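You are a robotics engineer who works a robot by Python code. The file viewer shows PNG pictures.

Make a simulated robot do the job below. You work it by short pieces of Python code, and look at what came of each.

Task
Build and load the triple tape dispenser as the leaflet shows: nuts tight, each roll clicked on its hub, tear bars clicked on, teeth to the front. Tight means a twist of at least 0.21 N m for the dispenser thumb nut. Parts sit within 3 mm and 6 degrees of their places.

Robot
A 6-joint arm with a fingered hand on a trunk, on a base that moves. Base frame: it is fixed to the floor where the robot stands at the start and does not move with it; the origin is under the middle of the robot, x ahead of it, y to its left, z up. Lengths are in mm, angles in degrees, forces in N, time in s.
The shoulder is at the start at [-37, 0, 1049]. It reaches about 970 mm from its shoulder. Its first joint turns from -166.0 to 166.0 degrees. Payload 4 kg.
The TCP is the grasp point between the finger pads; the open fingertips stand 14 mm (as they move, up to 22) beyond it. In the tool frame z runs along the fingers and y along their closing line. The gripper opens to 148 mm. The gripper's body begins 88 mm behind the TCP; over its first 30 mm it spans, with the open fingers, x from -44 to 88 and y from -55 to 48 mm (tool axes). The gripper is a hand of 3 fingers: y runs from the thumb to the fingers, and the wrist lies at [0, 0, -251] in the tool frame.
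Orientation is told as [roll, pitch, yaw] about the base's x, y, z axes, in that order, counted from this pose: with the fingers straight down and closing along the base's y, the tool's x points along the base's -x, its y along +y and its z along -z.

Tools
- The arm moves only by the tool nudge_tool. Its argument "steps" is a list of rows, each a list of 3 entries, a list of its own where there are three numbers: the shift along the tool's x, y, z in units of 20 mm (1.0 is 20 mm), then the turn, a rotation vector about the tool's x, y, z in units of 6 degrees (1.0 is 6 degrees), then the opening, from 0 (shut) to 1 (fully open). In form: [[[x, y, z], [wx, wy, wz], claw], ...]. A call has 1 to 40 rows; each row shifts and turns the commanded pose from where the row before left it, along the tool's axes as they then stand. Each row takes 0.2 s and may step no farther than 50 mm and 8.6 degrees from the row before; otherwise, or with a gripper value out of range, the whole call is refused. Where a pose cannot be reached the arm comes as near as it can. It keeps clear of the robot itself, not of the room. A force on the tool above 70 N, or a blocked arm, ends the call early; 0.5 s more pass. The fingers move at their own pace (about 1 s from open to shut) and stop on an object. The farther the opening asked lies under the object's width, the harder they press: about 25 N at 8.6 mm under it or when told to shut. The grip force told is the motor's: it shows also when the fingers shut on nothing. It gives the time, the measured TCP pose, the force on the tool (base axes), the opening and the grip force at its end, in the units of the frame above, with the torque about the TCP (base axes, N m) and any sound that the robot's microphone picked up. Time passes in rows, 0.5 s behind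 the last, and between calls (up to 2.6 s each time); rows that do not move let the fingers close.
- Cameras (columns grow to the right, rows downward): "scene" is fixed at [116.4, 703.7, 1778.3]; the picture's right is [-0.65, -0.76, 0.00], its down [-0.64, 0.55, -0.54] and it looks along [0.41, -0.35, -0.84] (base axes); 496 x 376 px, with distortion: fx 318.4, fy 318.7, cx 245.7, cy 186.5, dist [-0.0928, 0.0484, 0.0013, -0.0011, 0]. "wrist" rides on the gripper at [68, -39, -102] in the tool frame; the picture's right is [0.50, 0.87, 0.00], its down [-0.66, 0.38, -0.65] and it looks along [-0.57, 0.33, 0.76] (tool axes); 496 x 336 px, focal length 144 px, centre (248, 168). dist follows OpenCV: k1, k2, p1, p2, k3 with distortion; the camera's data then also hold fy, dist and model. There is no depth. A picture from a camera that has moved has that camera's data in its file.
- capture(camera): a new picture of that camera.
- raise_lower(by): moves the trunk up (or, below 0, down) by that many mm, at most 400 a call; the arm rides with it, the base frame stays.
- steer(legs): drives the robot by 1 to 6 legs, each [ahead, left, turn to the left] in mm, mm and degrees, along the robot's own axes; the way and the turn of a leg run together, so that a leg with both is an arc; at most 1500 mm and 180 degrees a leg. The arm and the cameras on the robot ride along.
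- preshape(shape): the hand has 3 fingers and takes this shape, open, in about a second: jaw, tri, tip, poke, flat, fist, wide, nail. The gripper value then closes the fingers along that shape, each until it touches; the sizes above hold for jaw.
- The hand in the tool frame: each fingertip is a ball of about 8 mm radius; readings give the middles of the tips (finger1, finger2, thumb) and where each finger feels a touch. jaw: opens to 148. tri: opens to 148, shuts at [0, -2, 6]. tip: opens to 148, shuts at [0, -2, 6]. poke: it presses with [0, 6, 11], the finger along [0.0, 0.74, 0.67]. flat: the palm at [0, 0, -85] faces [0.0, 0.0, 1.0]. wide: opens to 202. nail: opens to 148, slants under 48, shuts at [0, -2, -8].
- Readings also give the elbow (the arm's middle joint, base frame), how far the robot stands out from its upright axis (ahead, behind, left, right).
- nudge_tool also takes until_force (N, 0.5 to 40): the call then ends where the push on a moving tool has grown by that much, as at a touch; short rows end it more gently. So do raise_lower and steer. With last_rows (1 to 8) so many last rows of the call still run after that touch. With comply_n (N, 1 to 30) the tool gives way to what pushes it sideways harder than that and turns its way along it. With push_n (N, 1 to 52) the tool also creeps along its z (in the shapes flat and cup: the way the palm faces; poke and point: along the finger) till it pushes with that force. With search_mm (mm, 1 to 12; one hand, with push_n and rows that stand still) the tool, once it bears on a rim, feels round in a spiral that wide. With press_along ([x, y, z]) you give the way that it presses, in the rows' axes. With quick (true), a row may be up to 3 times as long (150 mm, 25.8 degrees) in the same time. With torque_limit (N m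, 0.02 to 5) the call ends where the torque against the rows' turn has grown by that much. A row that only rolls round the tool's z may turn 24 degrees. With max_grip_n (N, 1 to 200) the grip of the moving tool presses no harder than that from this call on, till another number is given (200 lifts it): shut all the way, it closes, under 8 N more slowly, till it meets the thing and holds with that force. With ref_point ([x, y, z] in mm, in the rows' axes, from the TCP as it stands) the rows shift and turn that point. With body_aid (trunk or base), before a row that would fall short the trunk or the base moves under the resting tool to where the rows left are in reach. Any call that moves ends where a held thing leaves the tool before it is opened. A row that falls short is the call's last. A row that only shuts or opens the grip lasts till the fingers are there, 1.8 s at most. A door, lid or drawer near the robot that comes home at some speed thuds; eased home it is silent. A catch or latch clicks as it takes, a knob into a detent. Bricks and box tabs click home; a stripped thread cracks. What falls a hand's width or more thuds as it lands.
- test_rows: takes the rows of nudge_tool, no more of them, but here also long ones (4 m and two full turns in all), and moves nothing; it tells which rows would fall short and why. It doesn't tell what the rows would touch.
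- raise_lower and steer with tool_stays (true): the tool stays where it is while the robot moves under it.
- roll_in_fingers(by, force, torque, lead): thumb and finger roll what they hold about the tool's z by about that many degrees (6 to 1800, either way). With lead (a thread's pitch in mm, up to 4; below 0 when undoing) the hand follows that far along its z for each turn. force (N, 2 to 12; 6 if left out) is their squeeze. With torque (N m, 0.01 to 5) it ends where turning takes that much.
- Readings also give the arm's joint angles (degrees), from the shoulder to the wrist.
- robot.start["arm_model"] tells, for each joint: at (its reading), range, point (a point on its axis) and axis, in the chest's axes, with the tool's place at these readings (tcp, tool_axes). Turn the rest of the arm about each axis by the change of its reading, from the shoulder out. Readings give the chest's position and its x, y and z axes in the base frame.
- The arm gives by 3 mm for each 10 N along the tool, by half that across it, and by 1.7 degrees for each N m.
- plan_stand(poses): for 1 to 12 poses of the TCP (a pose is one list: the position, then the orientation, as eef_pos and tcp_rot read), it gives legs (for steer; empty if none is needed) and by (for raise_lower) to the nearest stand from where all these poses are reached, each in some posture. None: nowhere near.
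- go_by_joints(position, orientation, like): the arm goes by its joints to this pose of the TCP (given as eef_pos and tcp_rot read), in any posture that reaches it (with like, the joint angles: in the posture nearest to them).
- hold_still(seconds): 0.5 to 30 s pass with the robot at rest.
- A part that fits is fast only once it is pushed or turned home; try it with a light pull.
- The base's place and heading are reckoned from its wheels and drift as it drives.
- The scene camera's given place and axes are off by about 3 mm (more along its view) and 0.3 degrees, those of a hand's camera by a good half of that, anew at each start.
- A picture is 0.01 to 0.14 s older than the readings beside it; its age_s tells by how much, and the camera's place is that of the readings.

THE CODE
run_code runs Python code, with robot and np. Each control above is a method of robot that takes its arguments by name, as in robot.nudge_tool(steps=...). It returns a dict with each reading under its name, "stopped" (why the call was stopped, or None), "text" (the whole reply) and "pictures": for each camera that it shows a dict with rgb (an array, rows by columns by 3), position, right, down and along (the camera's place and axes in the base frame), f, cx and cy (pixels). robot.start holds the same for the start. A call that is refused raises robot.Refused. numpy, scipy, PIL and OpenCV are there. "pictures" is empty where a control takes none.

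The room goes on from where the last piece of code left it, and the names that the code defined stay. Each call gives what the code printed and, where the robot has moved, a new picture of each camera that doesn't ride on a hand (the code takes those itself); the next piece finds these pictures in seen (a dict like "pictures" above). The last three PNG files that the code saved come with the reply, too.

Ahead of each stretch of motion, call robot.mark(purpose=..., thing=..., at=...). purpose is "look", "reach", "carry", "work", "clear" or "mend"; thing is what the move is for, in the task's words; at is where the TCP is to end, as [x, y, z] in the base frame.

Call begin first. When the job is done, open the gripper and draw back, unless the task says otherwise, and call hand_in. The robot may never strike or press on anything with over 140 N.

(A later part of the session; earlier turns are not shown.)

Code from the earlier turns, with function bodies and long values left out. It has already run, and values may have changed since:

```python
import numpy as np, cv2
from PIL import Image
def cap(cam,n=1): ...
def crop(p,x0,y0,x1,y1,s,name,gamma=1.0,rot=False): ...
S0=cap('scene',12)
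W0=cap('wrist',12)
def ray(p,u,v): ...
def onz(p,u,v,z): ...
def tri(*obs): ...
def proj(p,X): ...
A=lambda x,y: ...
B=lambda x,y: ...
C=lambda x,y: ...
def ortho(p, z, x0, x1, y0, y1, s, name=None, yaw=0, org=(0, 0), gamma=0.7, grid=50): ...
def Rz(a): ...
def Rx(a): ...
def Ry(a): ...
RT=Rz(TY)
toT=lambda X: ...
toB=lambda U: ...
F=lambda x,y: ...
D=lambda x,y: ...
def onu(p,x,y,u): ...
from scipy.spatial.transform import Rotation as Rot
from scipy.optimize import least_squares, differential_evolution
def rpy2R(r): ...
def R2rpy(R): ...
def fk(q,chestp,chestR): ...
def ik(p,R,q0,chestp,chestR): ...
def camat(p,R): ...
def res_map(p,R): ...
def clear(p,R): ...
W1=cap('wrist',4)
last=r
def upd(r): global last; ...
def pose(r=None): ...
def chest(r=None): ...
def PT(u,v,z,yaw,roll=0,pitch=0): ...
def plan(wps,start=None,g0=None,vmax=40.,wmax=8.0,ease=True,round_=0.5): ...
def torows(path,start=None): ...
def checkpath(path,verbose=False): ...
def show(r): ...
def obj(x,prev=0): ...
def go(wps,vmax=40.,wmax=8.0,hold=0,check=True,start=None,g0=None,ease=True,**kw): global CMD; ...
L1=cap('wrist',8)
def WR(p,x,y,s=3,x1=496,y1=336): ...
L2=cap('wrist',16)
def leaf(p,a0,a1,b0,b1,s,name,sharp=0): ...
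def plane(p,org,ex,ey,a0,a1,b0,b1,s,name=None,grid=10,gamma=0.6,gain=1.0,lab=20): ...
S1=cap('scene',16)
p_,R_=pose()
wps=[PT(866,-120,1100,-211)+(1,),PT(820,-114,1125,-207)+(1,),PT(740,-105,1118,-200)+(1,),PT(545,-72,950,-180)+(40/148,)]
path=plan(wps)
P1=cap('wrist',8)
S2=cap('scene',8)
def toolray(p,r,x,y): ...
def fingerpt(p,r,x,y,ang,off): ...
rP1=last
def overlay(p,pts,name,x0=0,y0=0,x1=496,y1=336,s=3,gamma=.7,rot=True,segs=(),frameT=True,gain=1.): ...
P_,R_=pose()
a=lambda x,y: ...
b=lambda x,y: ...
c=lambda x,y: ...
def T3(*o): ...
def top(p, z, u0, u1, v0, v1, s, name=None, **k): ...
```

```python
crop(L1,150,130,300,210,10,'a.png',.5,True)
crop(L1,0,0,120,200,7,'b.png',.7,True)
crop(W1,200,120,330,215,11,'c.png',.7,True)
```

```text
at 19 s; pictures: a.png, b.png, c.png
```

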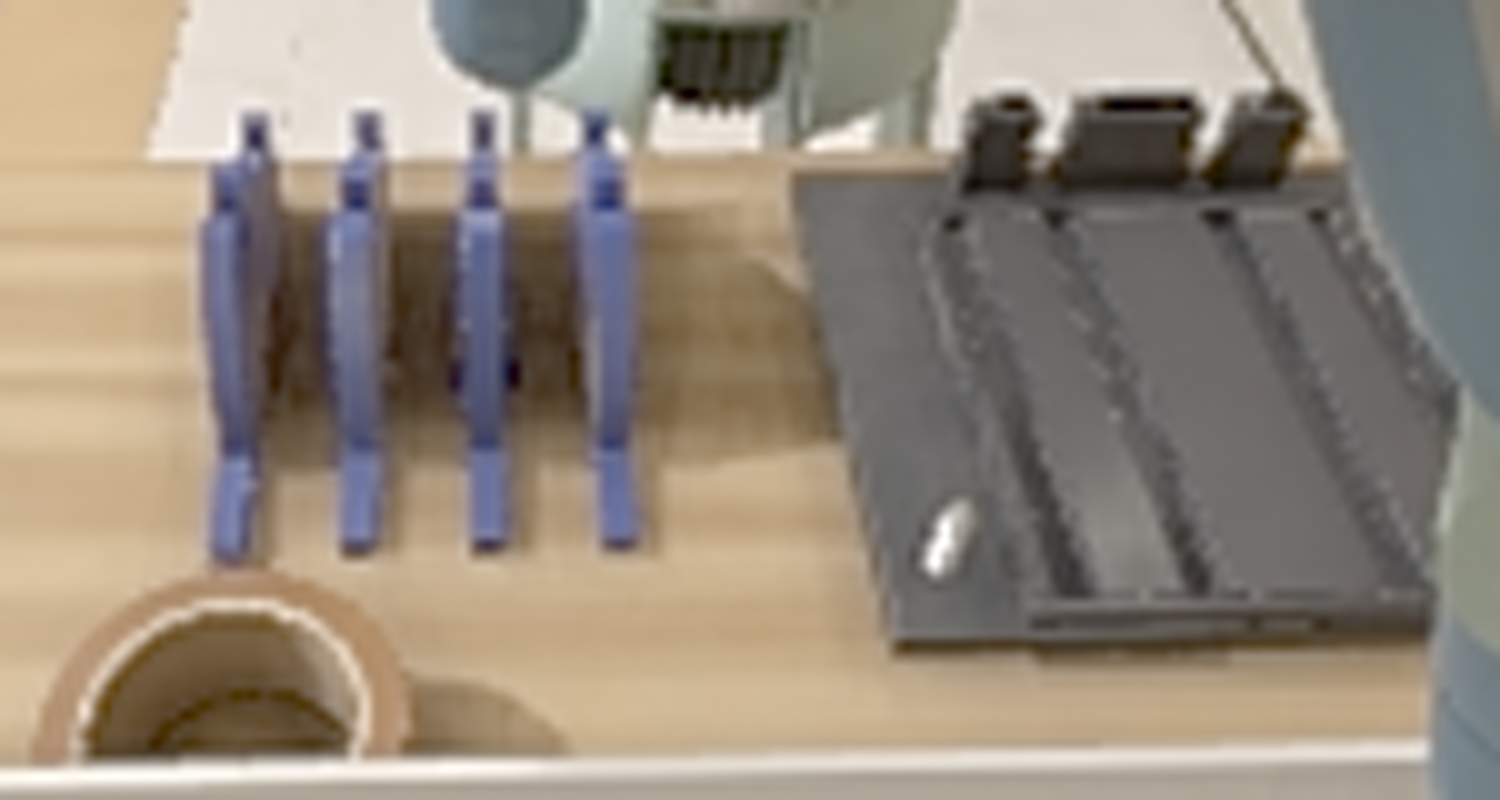

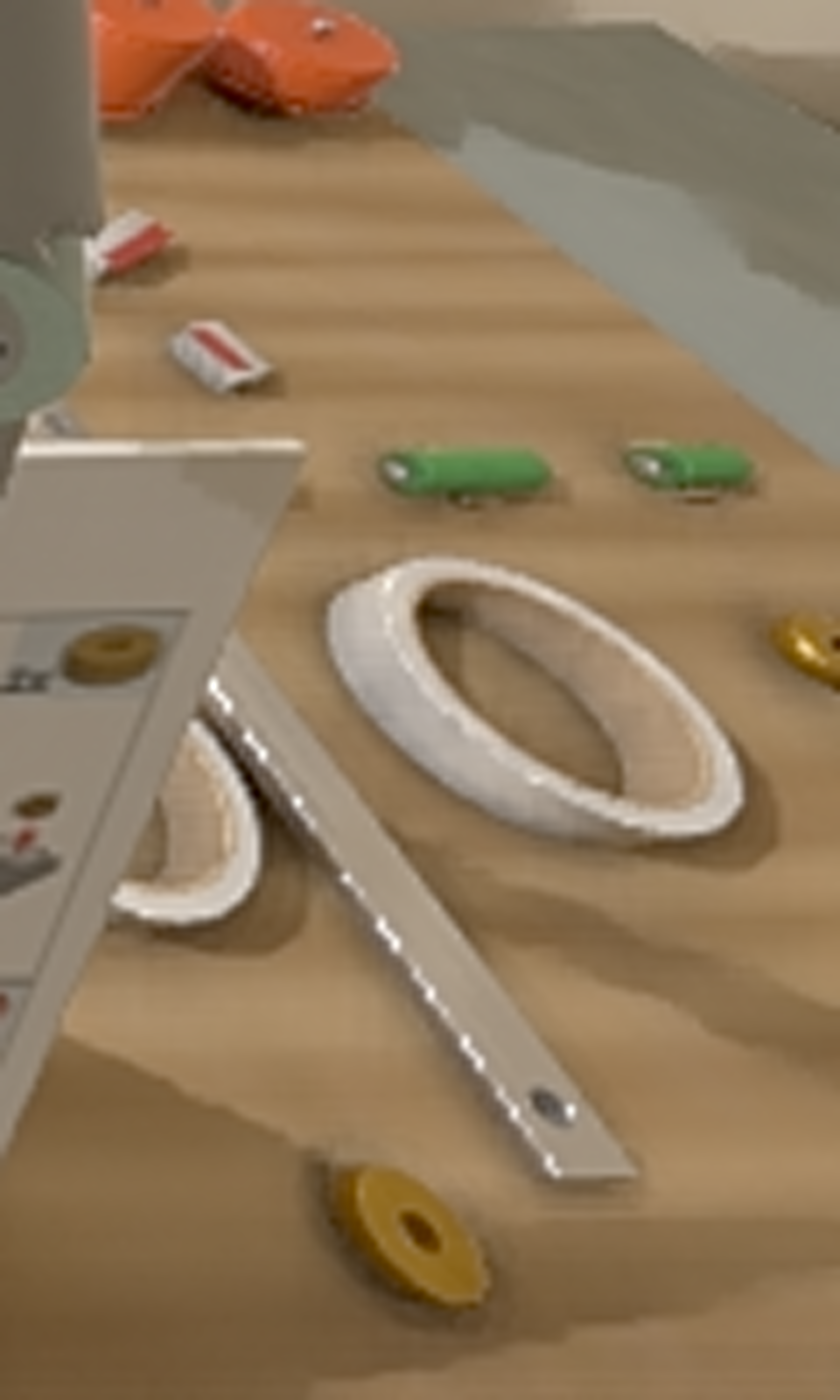

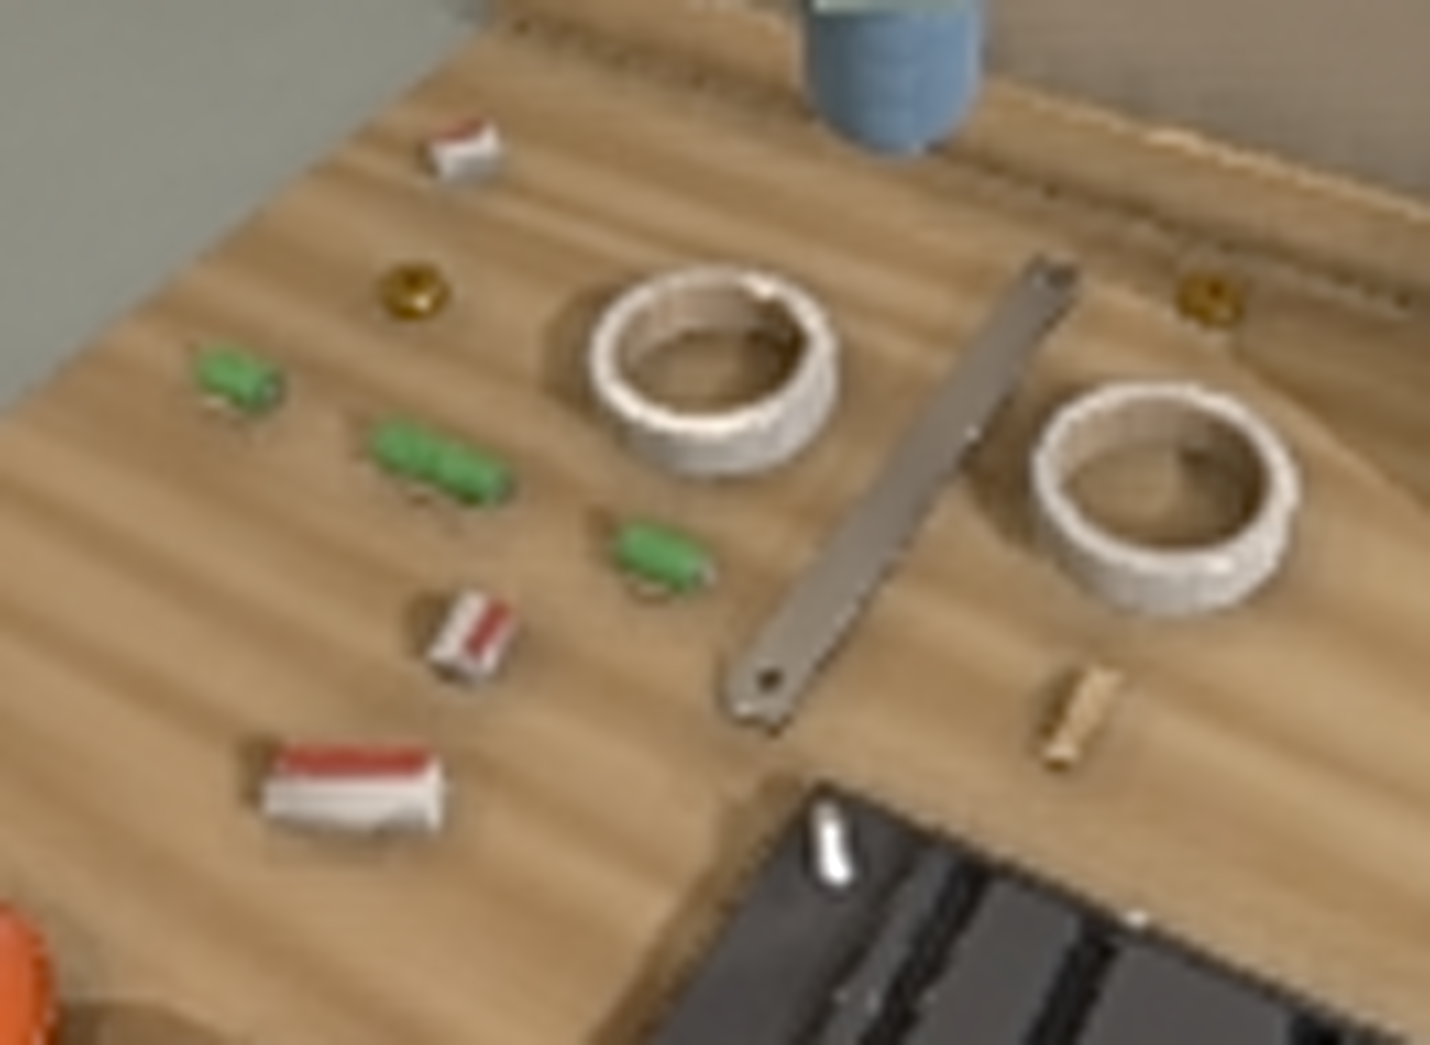

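```python
d=lambda x,y:WR(L1,x,y,10,300,210); e=lambda x,y:WR(L1,x,y,7,120,200); f_=lambda x,y:WR(W1,x,y,11,330,215); g_=lambda x,y:WR(W1,x,y,8,310,160)
mid=lambda o1,o2:(o1[0],(o1[1]+o2[1])/2,(o1[2]+o2[2])/2)
OBS=dict(
 t1=[mid(a(680,1325),a(622,1280)),mid(b(192,112),b(235,128)),d(619,537)],
 t2=[mid(a(472,1150),a(417,1108)),mid(b(368,197),b(413,215)),d(489,538)],
 t3=[mid(a(285,1000),a(240,965)),mid(b(558,287),b(607,308)),d(360,540)],
 t4=[mid(a(130,868),a(85,835)),mid(b(762,385),b(815,405)),d(231,552)],
 top1L=[a(915,725),b(345,405)],top1R=[a(845,690),b(412,435)],
 bcFR=[c(353,88),g_(905,1250),d(793,175),B(1526,266)],
 bcBR=[g_(1062,412),d(893,640),B(1212,88)],
 bcFL=[g_(85,675),B(1282,590)],
 s1=[mid(c(545,297),c(605,318)),mid(g_(770,938),g_(722,905)),d(955,212)],
 s2=[mid(c(745,385),c(815,418)),mid(g_(635,850),g_(590,822)),d(1052,211)],
 s3=[mid(c(1128,570),c(1215,612)),mid(g_(438,728),g_(400,703)),d(1214,211)],
 holeF=[f_(769,679),B(869,401)],holeB=[f_(1050,277),e(550,1104),B(586,209)],
 nutB=[f_(1214,291),e(420,1232),B(630,120)],
 nutA=[f_(413,280),B(448,601)],
 post=[c(697,193),d(977,117)],
 studtop=[g_(1035,422),d(962,505),B(1227,95)],
 rollL=[f_(712,350),e(570,697),B(603,398)],
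)
def corr(p,dx):
    M=np.stack([p['right'],p['down'],p['along']],1); q=dict(p)
    q['position']=p['position']+M@dx[:3]; M=M@Rot.from_rotvec(np.radians(dx[3:6])).as_matrix()
    q['right'],q['down'],q['along']=M[:,0],M[:,1],M[:,2]; return q
def BA(OBS,verbose=True):
    names=list(OBS);X0=np.array([tri(*OBS[n])[0] for n in names])
    def res(x):
        out=[]
        for i,n in enumerate(names):
            for p,u,v in OBS[n]:
                q=corr(p,x[6:12] if p.get('dist') is not None else x[:6])
                out+=list((proj(q,x[12+3*i:15+3*i])[0]-[u,v])/0.35)
        return np.r_[out,x[:3]/1.7,x[3:6]/.3,x[6:9]/6,x[9:12]/.5]
    s=least_squares(res,np.r_[np.zeros(12),X0.ravel()],loss='soft_l1')
    if verbose:
        print('wrist',np.round(s.x[:6],2).tolist(),'scene',np.round(s.x[6:12],2).tolist(),'rms',np.sqrt(np.mean(s.fun[:-12]**2))*.35)
        k=0
        for i,n in enumerate(names):
            m=2*len(OBS[n]); print(n,toT(s.x[12+3*i:15+3*i]),s.fun[k:k+m]*.35);k+=m
    return s.x[:6],s.x[6:12]
DW,DS=BA(OBS)
```

```text
wrist [-2.12, -0.19, 0.08, -0.28, 0.21, -0.22] scene [1.33, -0.94, -2.11, 0.25, -0.04, -0.18] rms 0.26278682921896424
t1 [635.2 -75.6 818.7] [-0.   0.  -0.1  0.  -0.1 -0.1]
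t2 [ 635.6 -119.9  819.5] [-0.   0.  -0.1 -0.  -0.2 -0.1]
t3 [ 636.6 -164.1  820.7] [-0.1  0.  -0.1  0.1 -0.  -0.1]
t4 [ 637.4 -208.6  820.3] [ 0.  -0.3  0.1 -0.2  0.2  0.7]
top1L [560.5 -71.3 890.5] [-0.1 -0.2 -0.2 -0.1]
top1R [561.5 -82.9 891.5] [0.  0.  0.1 0. ]
bcFR [446.9   8.6 823. ] [ 0.2  0.5  0.3  0.2  0.2  0.2 -0.3  0.1]
bcBR [678.5  10.3 820.8] [-0.3 -0.4 -0.4 -0.  -0.4  0.1]
bcFL [444.  271.9 827.8] [-0.   0.2  0.3  0.1]
s1 [486.7  66.5 833.6] [-0.1  0.1 -0.   0.1  0.3 -0.2]
s2 [485.8 107.  834.3] [-0.  -0.1 -0.1 -0.2 -0.   0.1]
s3 [484.8 172.4 834. ] [0.1 0.  0.1 0.3 0.2 0.3]
holeF [703.8 313.7 816.9] [-0.1  0.1  0.1  0.1]
holeB [933.7 315.7 817. ] [ 0.2 -0.6 -0.1 -0.1  0.2 -0.1]
nutB [959.5 251.2 819.1] [ 0.  -0.  -0.  -0.   0.1  0. ]
nutA [803.3 549.  823.1] [-0.  0.  0.  0.]
post [465.6  73.1 865.3] [-0.   0.   0.2 -0.1]
studtop [652.4  28.9 856.6] [ 0.3 -0.  -0.  -0.2  0.3 -0.7]
rollL [824.9 412.5 831.5] [-0.1  1.   0.2  0.1 -1.5  0. ]
at 19 s; pictures: none, as the robot has not moved
```

```python
TY=13.1;RT=Rz(TY)
def fix(p):
    q=corr(p,DS if p.get('dist') is not None else DW); q['raw']=p; return q
def shot(cam='wrist',n=8):
    p=fix(cap(cam,n)); p['r']=last; return p
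BA(OBS)
P1c,W1c,L1c,S0c,S1c=map(fix,(P1,W1,L1,S0,S1))
Image.fromarray(np.hstack([top(P1c,834,430,700,-10,290,2.7,gamma=.5),top(W1c,834,430,700,-10,290,2.7,gamma=.5)])).save('a.png')
Image.fromarray(np.vstack([np.hstack([plane(p,[0,-76,0],[1,0,0],[0,0,1],420,660,795,915,3.4,gamma=.5) for p in pp]) for pp in ((P1c,W1c),(S1c,fix(W0)))])).save('c.png')
Image.fromarray(np.hstack([top(P1c,891,440,640,-240,-40,4,gamma=.5),top(W1c,891,440,640,-240,-40,4,gamma=.5)])).save('b.png')
```

```text
wrist [-2.12, -0.19, 0.08, -0.28, 0.21, -0.22] scene [1.33, -0.94, -2.11, 0.25, -0.04, -0.18] rms 0.26278682921896424
t1 [634.5 -81.2 818.7] [-0.   0.  -0.1  0.  -0.1 -0.1]
t2 [ 634.5 -125.5  819.5] [-0.   0.  -0.1 -0.  -0.2 -0.1]
t3 [ 635.1 -169.6  820.7] [-0.1  0.  -0.1  0.1 -0.  -0.1]
t4 [ 635.5 -214.2  820.3] [ 0.  -0.3  0.1 -0.2  0.2  0.7]
top1L [559.9 -76.2 890.5] [-0.1 -0.2 -0.2 -0.1]
top1R [560.7 -87.8 891.5] [0.  0.  0.1 0. ]
bcFR [447.    4.7 823. ] [ 0.2  0.5  0.3  0.2  0.2  0.2 -0.3  0.1]
bcBR [678.6   4.4 820.8] [-0.3 -0.4 -0.4 -0.  -0.4  0.1]
bcFL [446.3 268.  827.8] [-0.   0.2  0.3  0.1]
s1 [487.3  62.2 833.6] [-0.1  0.1 -0.   0.1  0.3 -0.2]
s2 [486.7 102.8 834.3] [-0.  -0.1 -0.1 -0.2 -0.   0.1]
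s3 [486.3 168.2 834. ] [0.1 0.  0.1 0.3 0.2 0.3]
holeF [706.5 307.5 816.9] [-0.1  0.1  0.1  0.1]
holeB [936.4 307.6 817. ] [ 0.2 -0.6 -0.1 -0.1  0.2 -0.1]
nutB [961.7 242.9 819.1] [ 0.  -0.  -0.  -0.   0.1  0. ]
nutA [808.1 542.  823.1] [-0.  0.  0.  0.]
post [466.2  69.  865.3] [-0.   0.   0.2 -0.1]
studtop [652.6  23.2 856.6] [ 0.3 -0.  -0.  -0.2  0.3 -0.7]
rollL [828.5 405.3 831.5] [-0.1  1.   0.2  0.1 -1.5  0. ]
at 19 s; pictures: a.png, c.png, b.png
```

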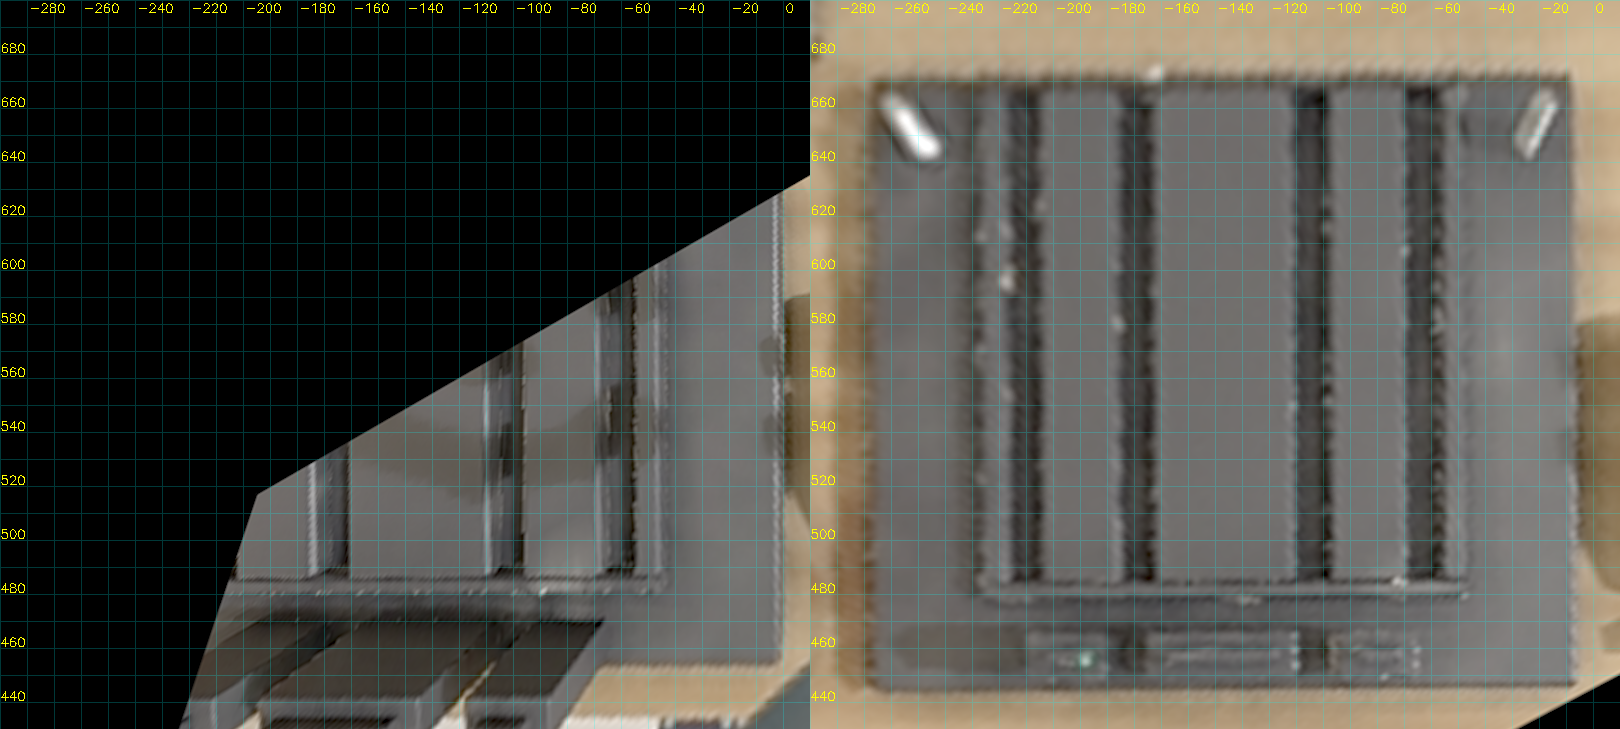

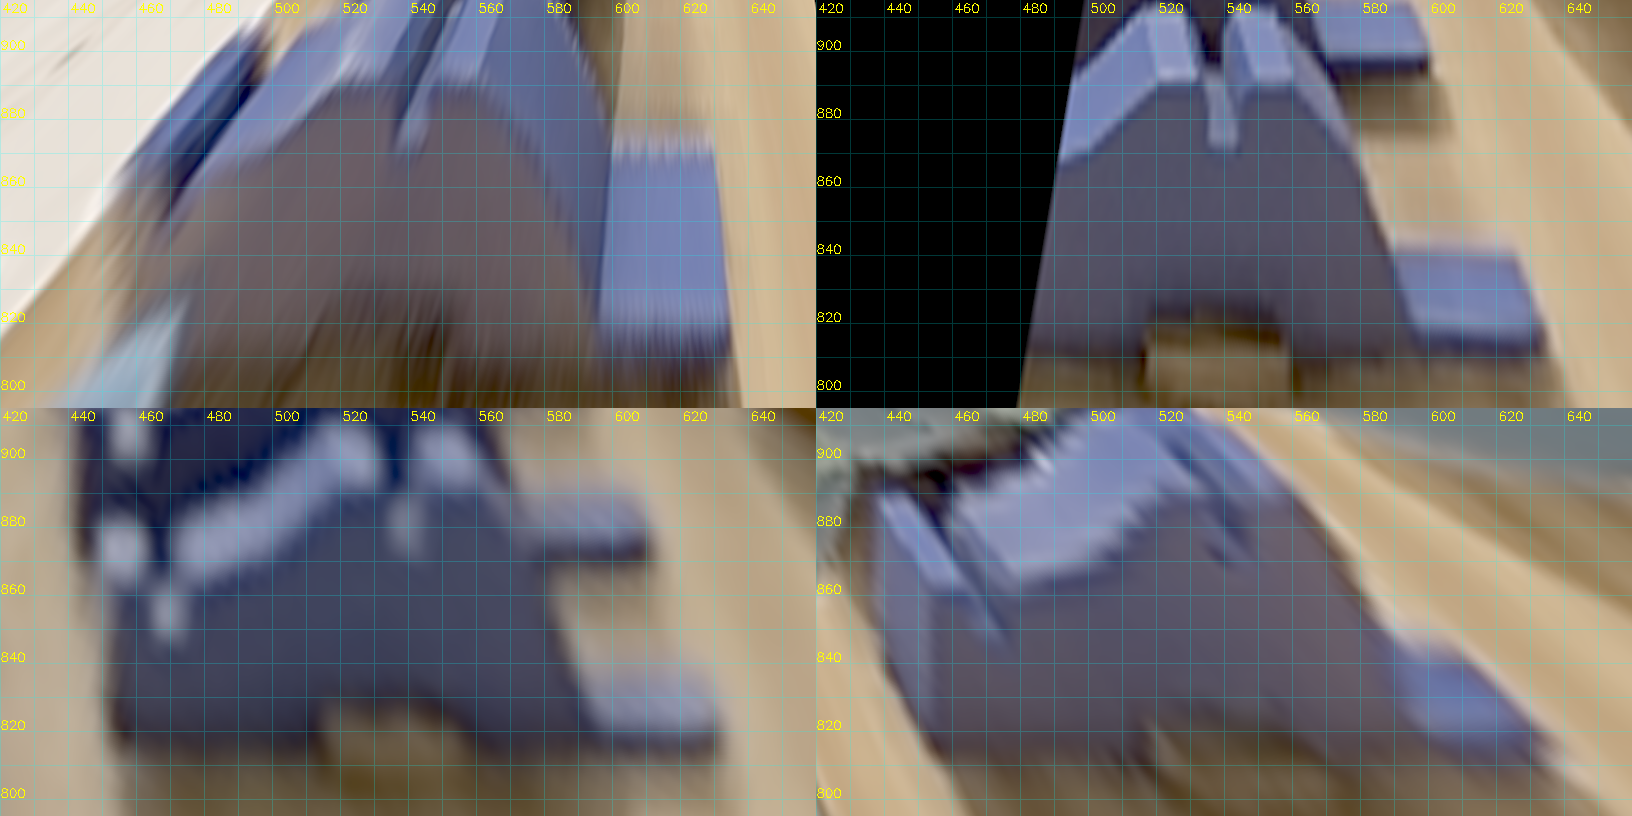

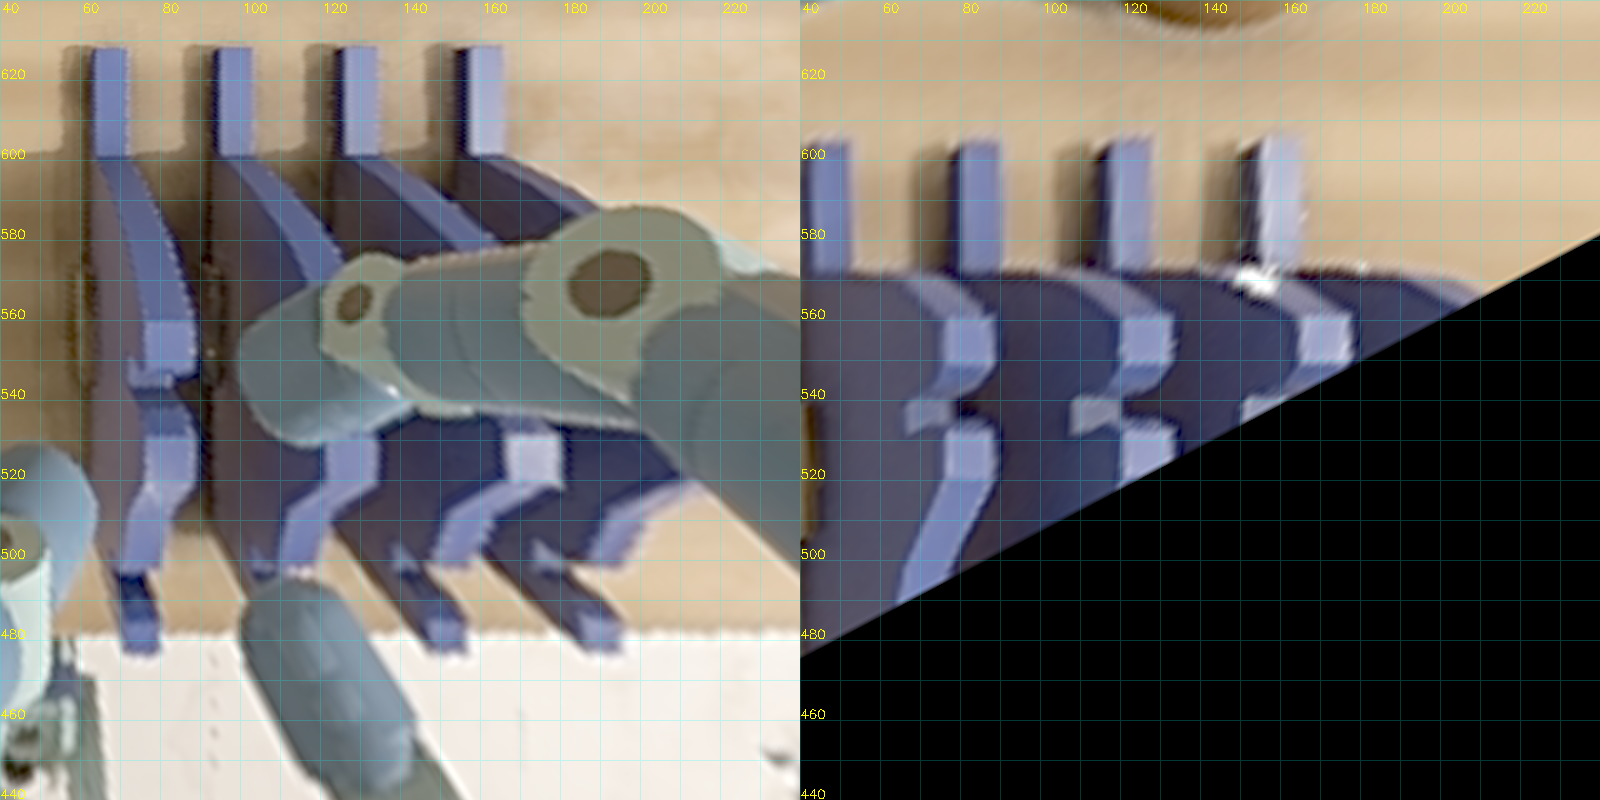

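```python
from matplotlib.path import Path as MPath
```

```text
Traceback (most recent call last):
  File "code21", line 2, in <module>
    from matplotlib.path import Path as MPath
ModuleNotFoundError: No module named 'matplotlib'
at 19 s; pictures: none, as the robot has not moved
```

```python
PROF=np.array([(453,811),(453,861),(463,861),(464,845),(472,845),(474,861),(495,868),(520,891),(532,891),(536,886),(536,870),(544,870),(544,886),(549,891),(560,891),(574,876),(585,850),(594,819),(634.5,819),(634.5,811)],np.float32)-np.array([540,811],np.float32)
def dplate(X,u0,v0,z0):
    d2=max(0,-cv2.pointPolygonTest(PROF,(float(X[0]-u0),float(X[2]-z0)),True)); dv=max(0,abs(X[1]-v0)-6)
    return np.hypot(d2,dv)
def fingerline(r,z=5):
    # radial, z of tip, dip, knuckle, base
    k=(r-24)/58
    return np.array([(r,z),(r+16.5-14*k,-11-4*k),(54+10*k+ (r-24)*0.15,-43),(42,-85)])
def handpts(p,R,rf,rt):
    out=[]
    for ang,r in ((30,rf),(150,rf),(270,rt)):
        L=fingerline(r); e_=np.array([np.cos(np.radians(ang)),np.sin(np.radians(ang)),0])
        for i in range(3):
            for s in np.linspace(0,1,8):
                q=L[i]*(1-s)+L[i+1]*s; out.append((p+R@(e_*q[0]+[0,0,q[1]]),(8+1.6*s) if i==0 else 9.8))
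    return out
for ug in (-7,0):
  for zt in (52,58,66):
    row=[]
    for pitch,rf in ((44.6,24),(44.6,21),(41.4,15.5),(41.4,20)):
        p=np.array([ug,-6.3,zt+5.]);R=rpy2R([0,0,-180])
        row.append(round(min(dplate(X,0,-pitch,0)-r for X,r in handpts(p,R,rf,rf+4.8)),1))
    print(ug,zt,row)
```

```text
-7 52 [np.float64(1.5), np.float64(2.3), np.float64(0.2), np.float64(-0.5)]
-7 58 [np.float64(2.4), np.float64(3.2), np.float64(1.2), np.float64(0.4)]
-7 66 [np.float64(4.3), np.float64(4.6), np.float64(2.6), np.float64(1.8)]
0 52 [np.float64(2.3), np.float64(3.1), np.float64(1.2), np.float64(0.3)]
0 58 [np.float64(3.6), np.float64(4.1), np.float64(2.4), np.float64(1.2)]
0 66 [np.float64(6.3), np.float64(6.7), np.float64(4.4), np.float64(4.0)]
at 19 s; pictures: none, as the robot has not moved
```

```python
robot.mark(purpose='reach',thing='side plate',at=list(toB([540,-88.5,881.5])))
go([PT(540,-88.5,915,-180),PT(540,-88.5,881.5,-180)],vmax=20)
P2=shot(); 
def platewire(u0,v0,z0):
    L=[[(u0+a_,v0+sv,z0+b_) for a_,b_ in np.vstack([PROF,PROF[:1]])] for sv in (6,-6)]; return L
overlay(P2,[],'a.png',120,0,400,230,5,.6,segs=platewire(540,-82,811)+platewire(540,-126.7,811));
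```

```text
rows 5 ik err 0.0 qmin [ 14.   18.3 131.2   3.1  16.1  68.1] qmax [ 15.   27.4 131.8   4.8  25.5  71. ]
t 20.1 T: [539.5 -88.2 881.7] rpyT [ -0.2   0.1 179.6] F [-0.5 -0.2  0.2] M [-0.0, -0.02, -0.02] w 39.6 ff 0.0 q [15.0, 27.3, 0.0, 131.7, 5.4, 16.0, 67.6]
    fingertips: [[23.9, 13.9, 6.3], [-23.6, 14.5, 6.2], [0.1, -27.8, 5.9]]
    joints allow a turn about the tool's z of: [100.0, -240.0]
    stops so far: 1
at 20 s; pictures: scene, a.png
```

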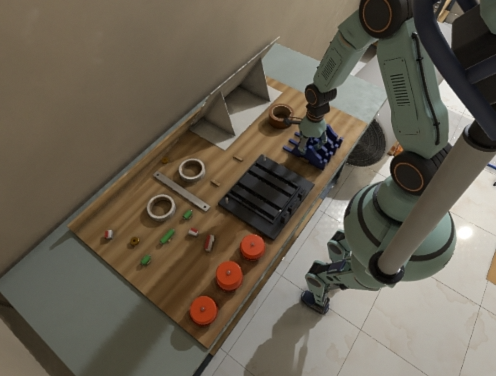

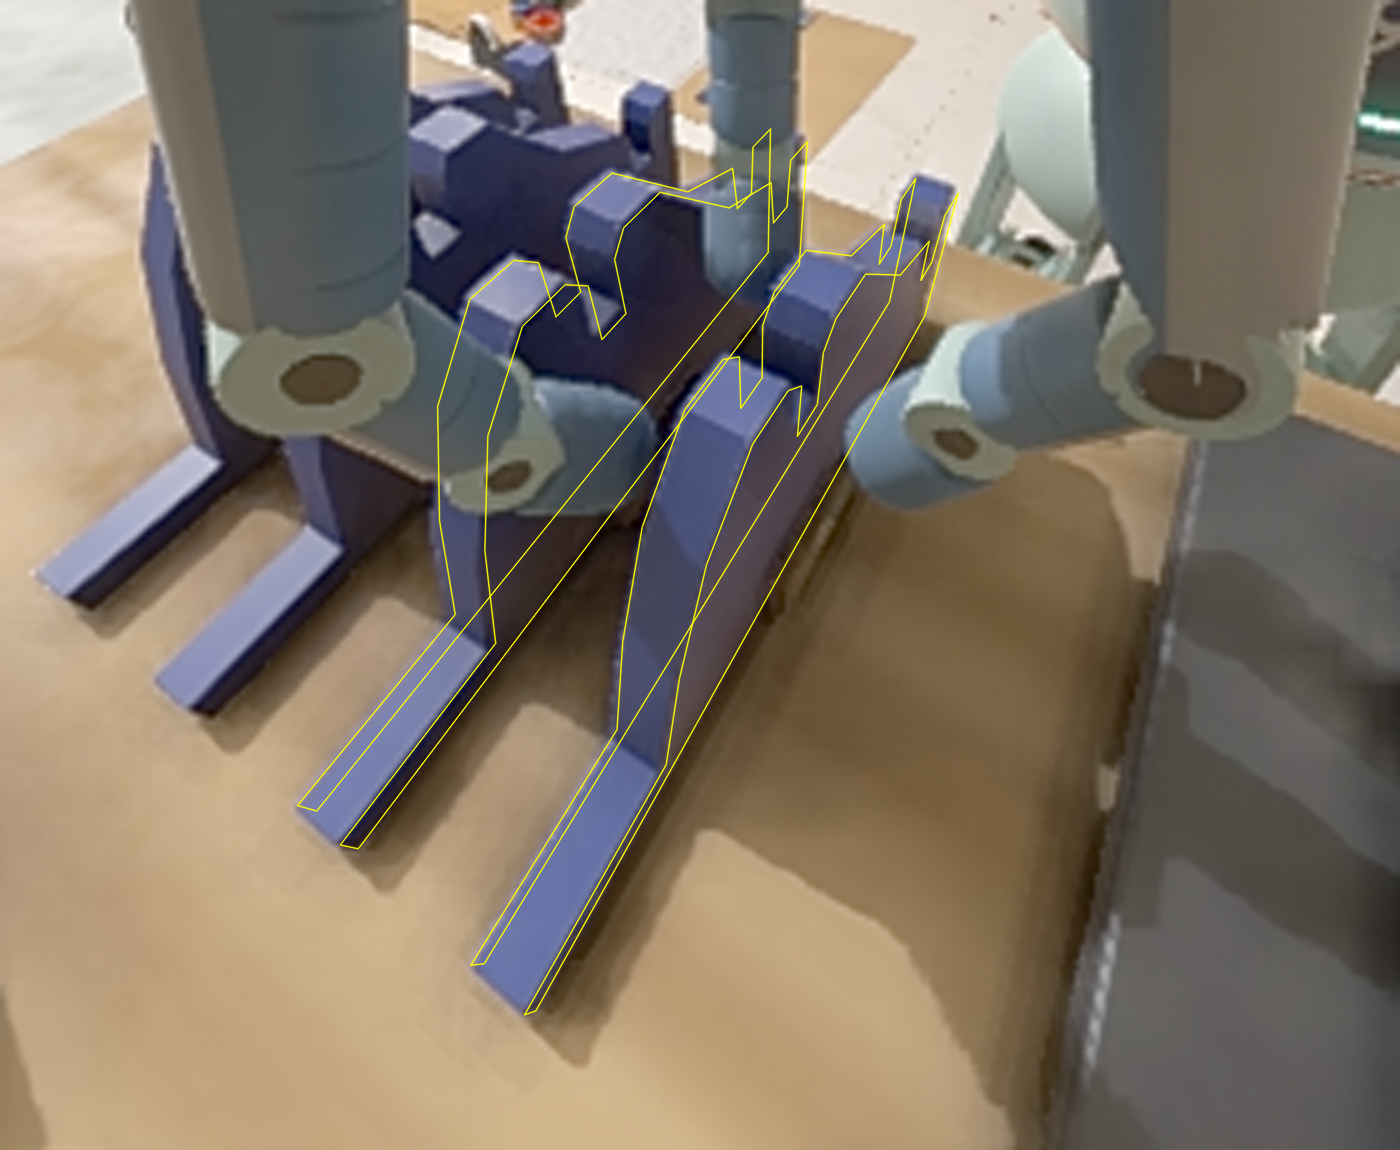

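```python
def grip(g,shift=(0,0,0),hold=0,**kw):
    p,R=pose(); d_=(R.T@toB(shift)/20).tolist()
    rows=([[d_,[0,0,0],g]] if np.any(shift) else [])+[[[0,0,0],[0,0,0],g]]*(1+hold)
    r=upd(robot.nudge_tool(steps=rows,**kw)); show(r); return r
grip(0,(0.5,1.0,0),max_grip_n=22)
G1=shot()
overlay(G1,[],'a.png',120,0,400,230,5,.6,segs=platewire(540,-82,811));
```

```text
t 21.0 T: [539.9 -87.9 882.2] rpyT [ -0.1   0.1 179.6] F [-0.8 -0.4  0.2] M [-0.02, 0.05, 0.03] w 18.4 ff 0.0 q [14.9, 27.3, 0.0, 131.6, 5.4, 16.1, 67.7]
    fingertips: [[16.2, 9.0, 6.2], [-15.3, 9.3, 5.3], [-0.6, -17.8, 6.4]]
    touch: [-, [-15.2, 0.4, 5.4], -]
    joints allow a turn about the tool's z of: [100.0, -240.0]
    stops so far: 1
at 21 s; pictures: scene, a.png
```

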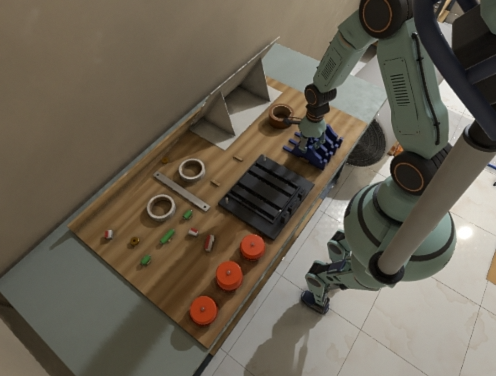

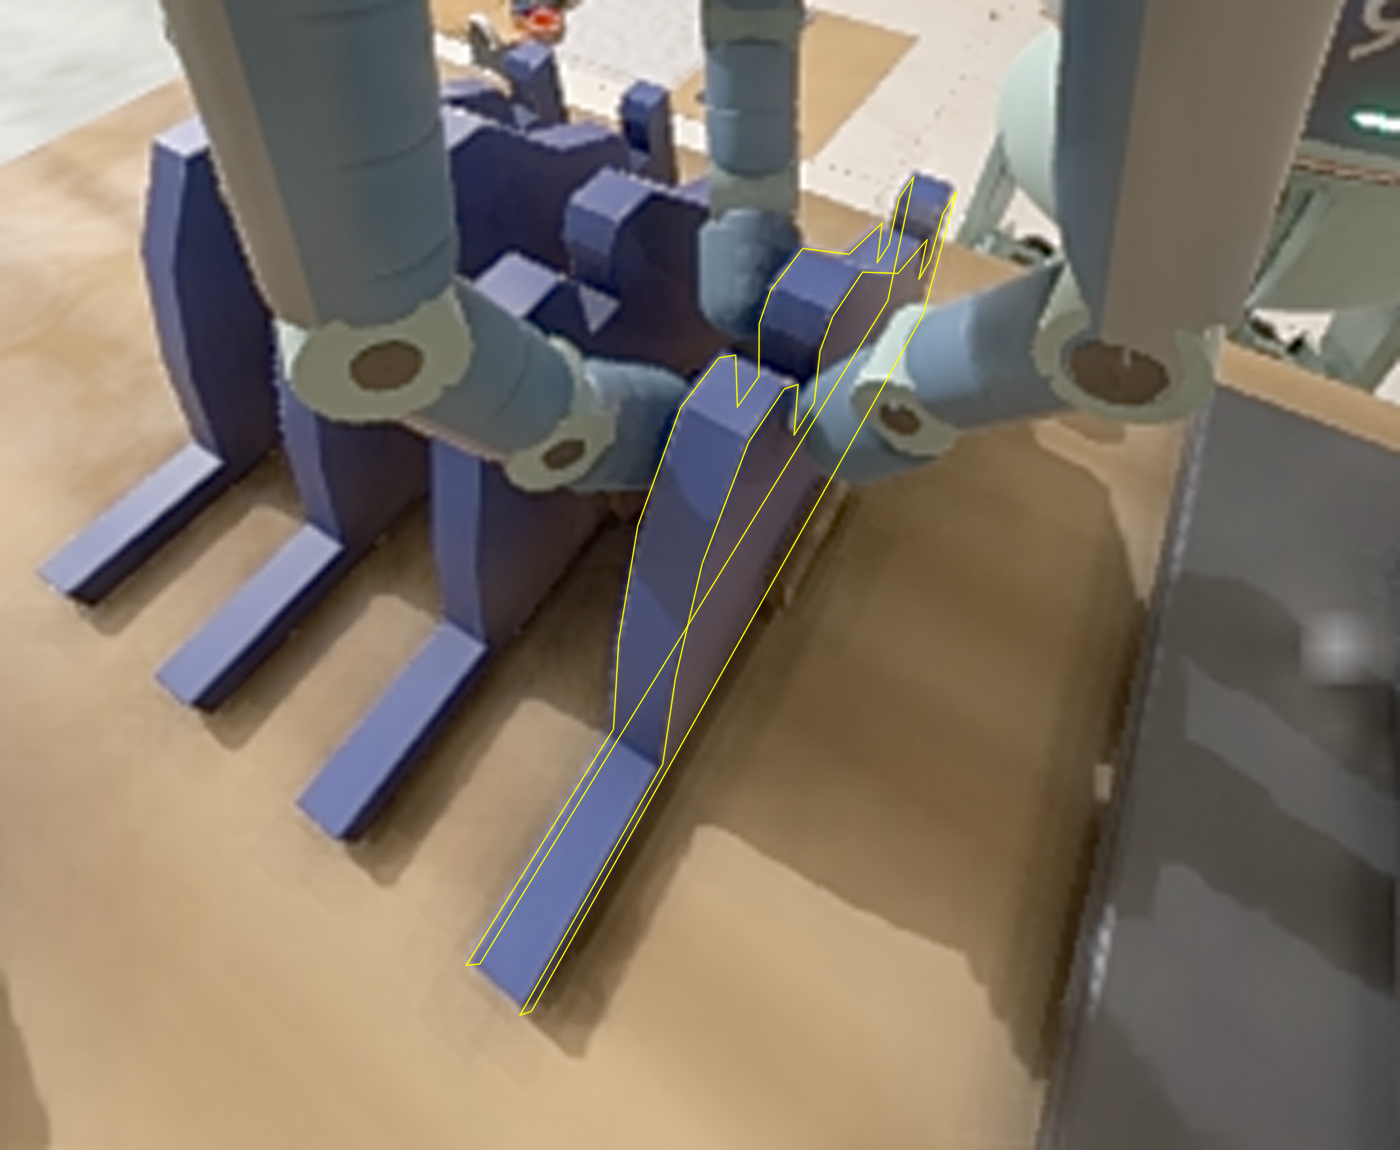

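```python
def go(wps,vmax=40.,wmax=8.0,hold=0,pre=0,check=True,start=None,g0=None,ease=True,**kw):
    global GC,CMD
    if g0 is None: g0=GC
    path=plan(wps,start=start,g0=g0,vmax=vmax,wmax=wmax,ease=ease)
    if check:
        e=checkpath(path)
        if e>4: print('NOT MOVED'); return None
    s0=start or pose()
    path=[(s0[0],s0[1],g0)]*pre+path+[path[-1]]*hold
    rows=torows(path,start)
    while rows:
        r=upd(robot.nudge_tool(steps=rows[:40],**kw)); GC=rows[:40][-1][2]; rows=rows[40:]
        if r['stopped']: break
    CMD=path[-1]
    show(r); return r
def grip(g,shift=(0,0,0),hold=0,**kw):
    global GC
    p,R=pose(); d_=(R.T@toB(shift)/20).tolist()
    rows=([[d_,[0,0,0],g]] if np.any(shift) else [])+[[[0,0,0],[0,0,0],g]]*(1+hold)
    r=upd(robot.nudge_tool(steps=rows,**kw)); GC=g; show(r); return r
GC=0
robot.mark(purpose='carry',thing='side plate',at=list(toB([573.5,57,893])))
go([PT(540,-87.7,915,-180)],vmax=12,pre=2)
G1=shot()
overlay(G1,[],'a.png',120,0,400,230,5,.6,segs=platewire(540,-82,811+33));
```

```text
rows 4 ik err 0.0 qmin [ 14.9  22.  131.8   3.6  17.   68.3] qmax [ 14.9  26.2 131.8   4.9  21.3  69.3]
t 22.6 T: [541.  -87.3 914.7] rpyT [  -0.1    0.1 -179.7] F [-0.2 -0.4 -1. ] M [-0.01, -0.01, 0.0] w 10.5 ff 21.9 q [15.0, 22.2, 0.0, 131.9, 4.2, 21.0, 68.4]
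    fingertips: [[7.5, 4.3, 2.6], [-2.9, 4.4, 5.0], [0.6, -12.2, 5.3]]
    touch: [-, -, [-0.5, -13.5, 8.9]]
    joints allow a turn about the tool's z of: [100.0, -240.0]
    stops so far: 1
at 23 s; pictures: scene, a.png
```

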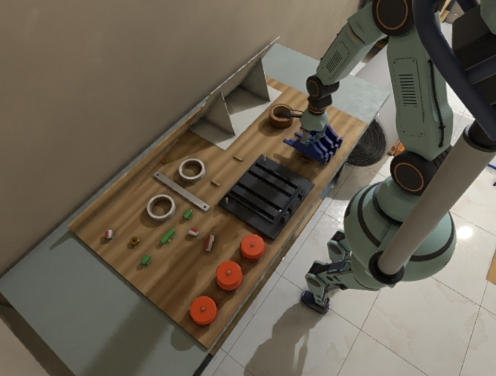

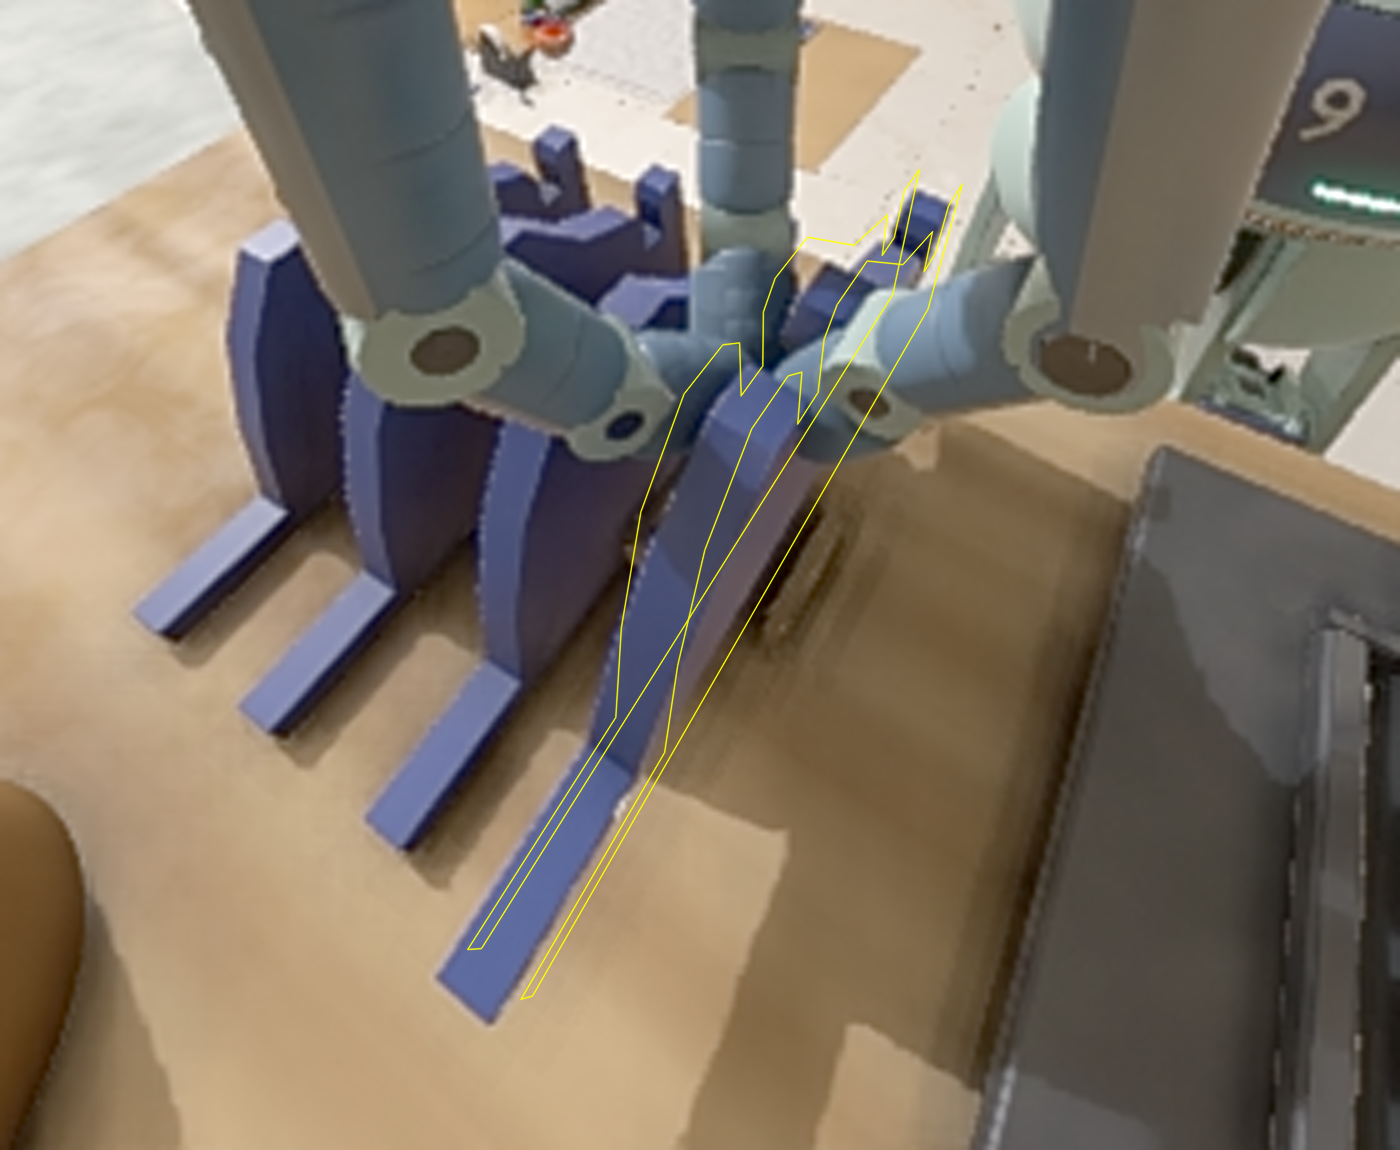

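```python
crop(G1,190,10,330,210,7,'a.png',.55,True); crop(P2,190,10,330,210,7,'b.png',.55,True)
S3=shot('scene',12); crop(S3,270,95,360,185,12,'c.png',.55)
```

```text
at 23 s; pictures: a.png, b.png, c.png
```

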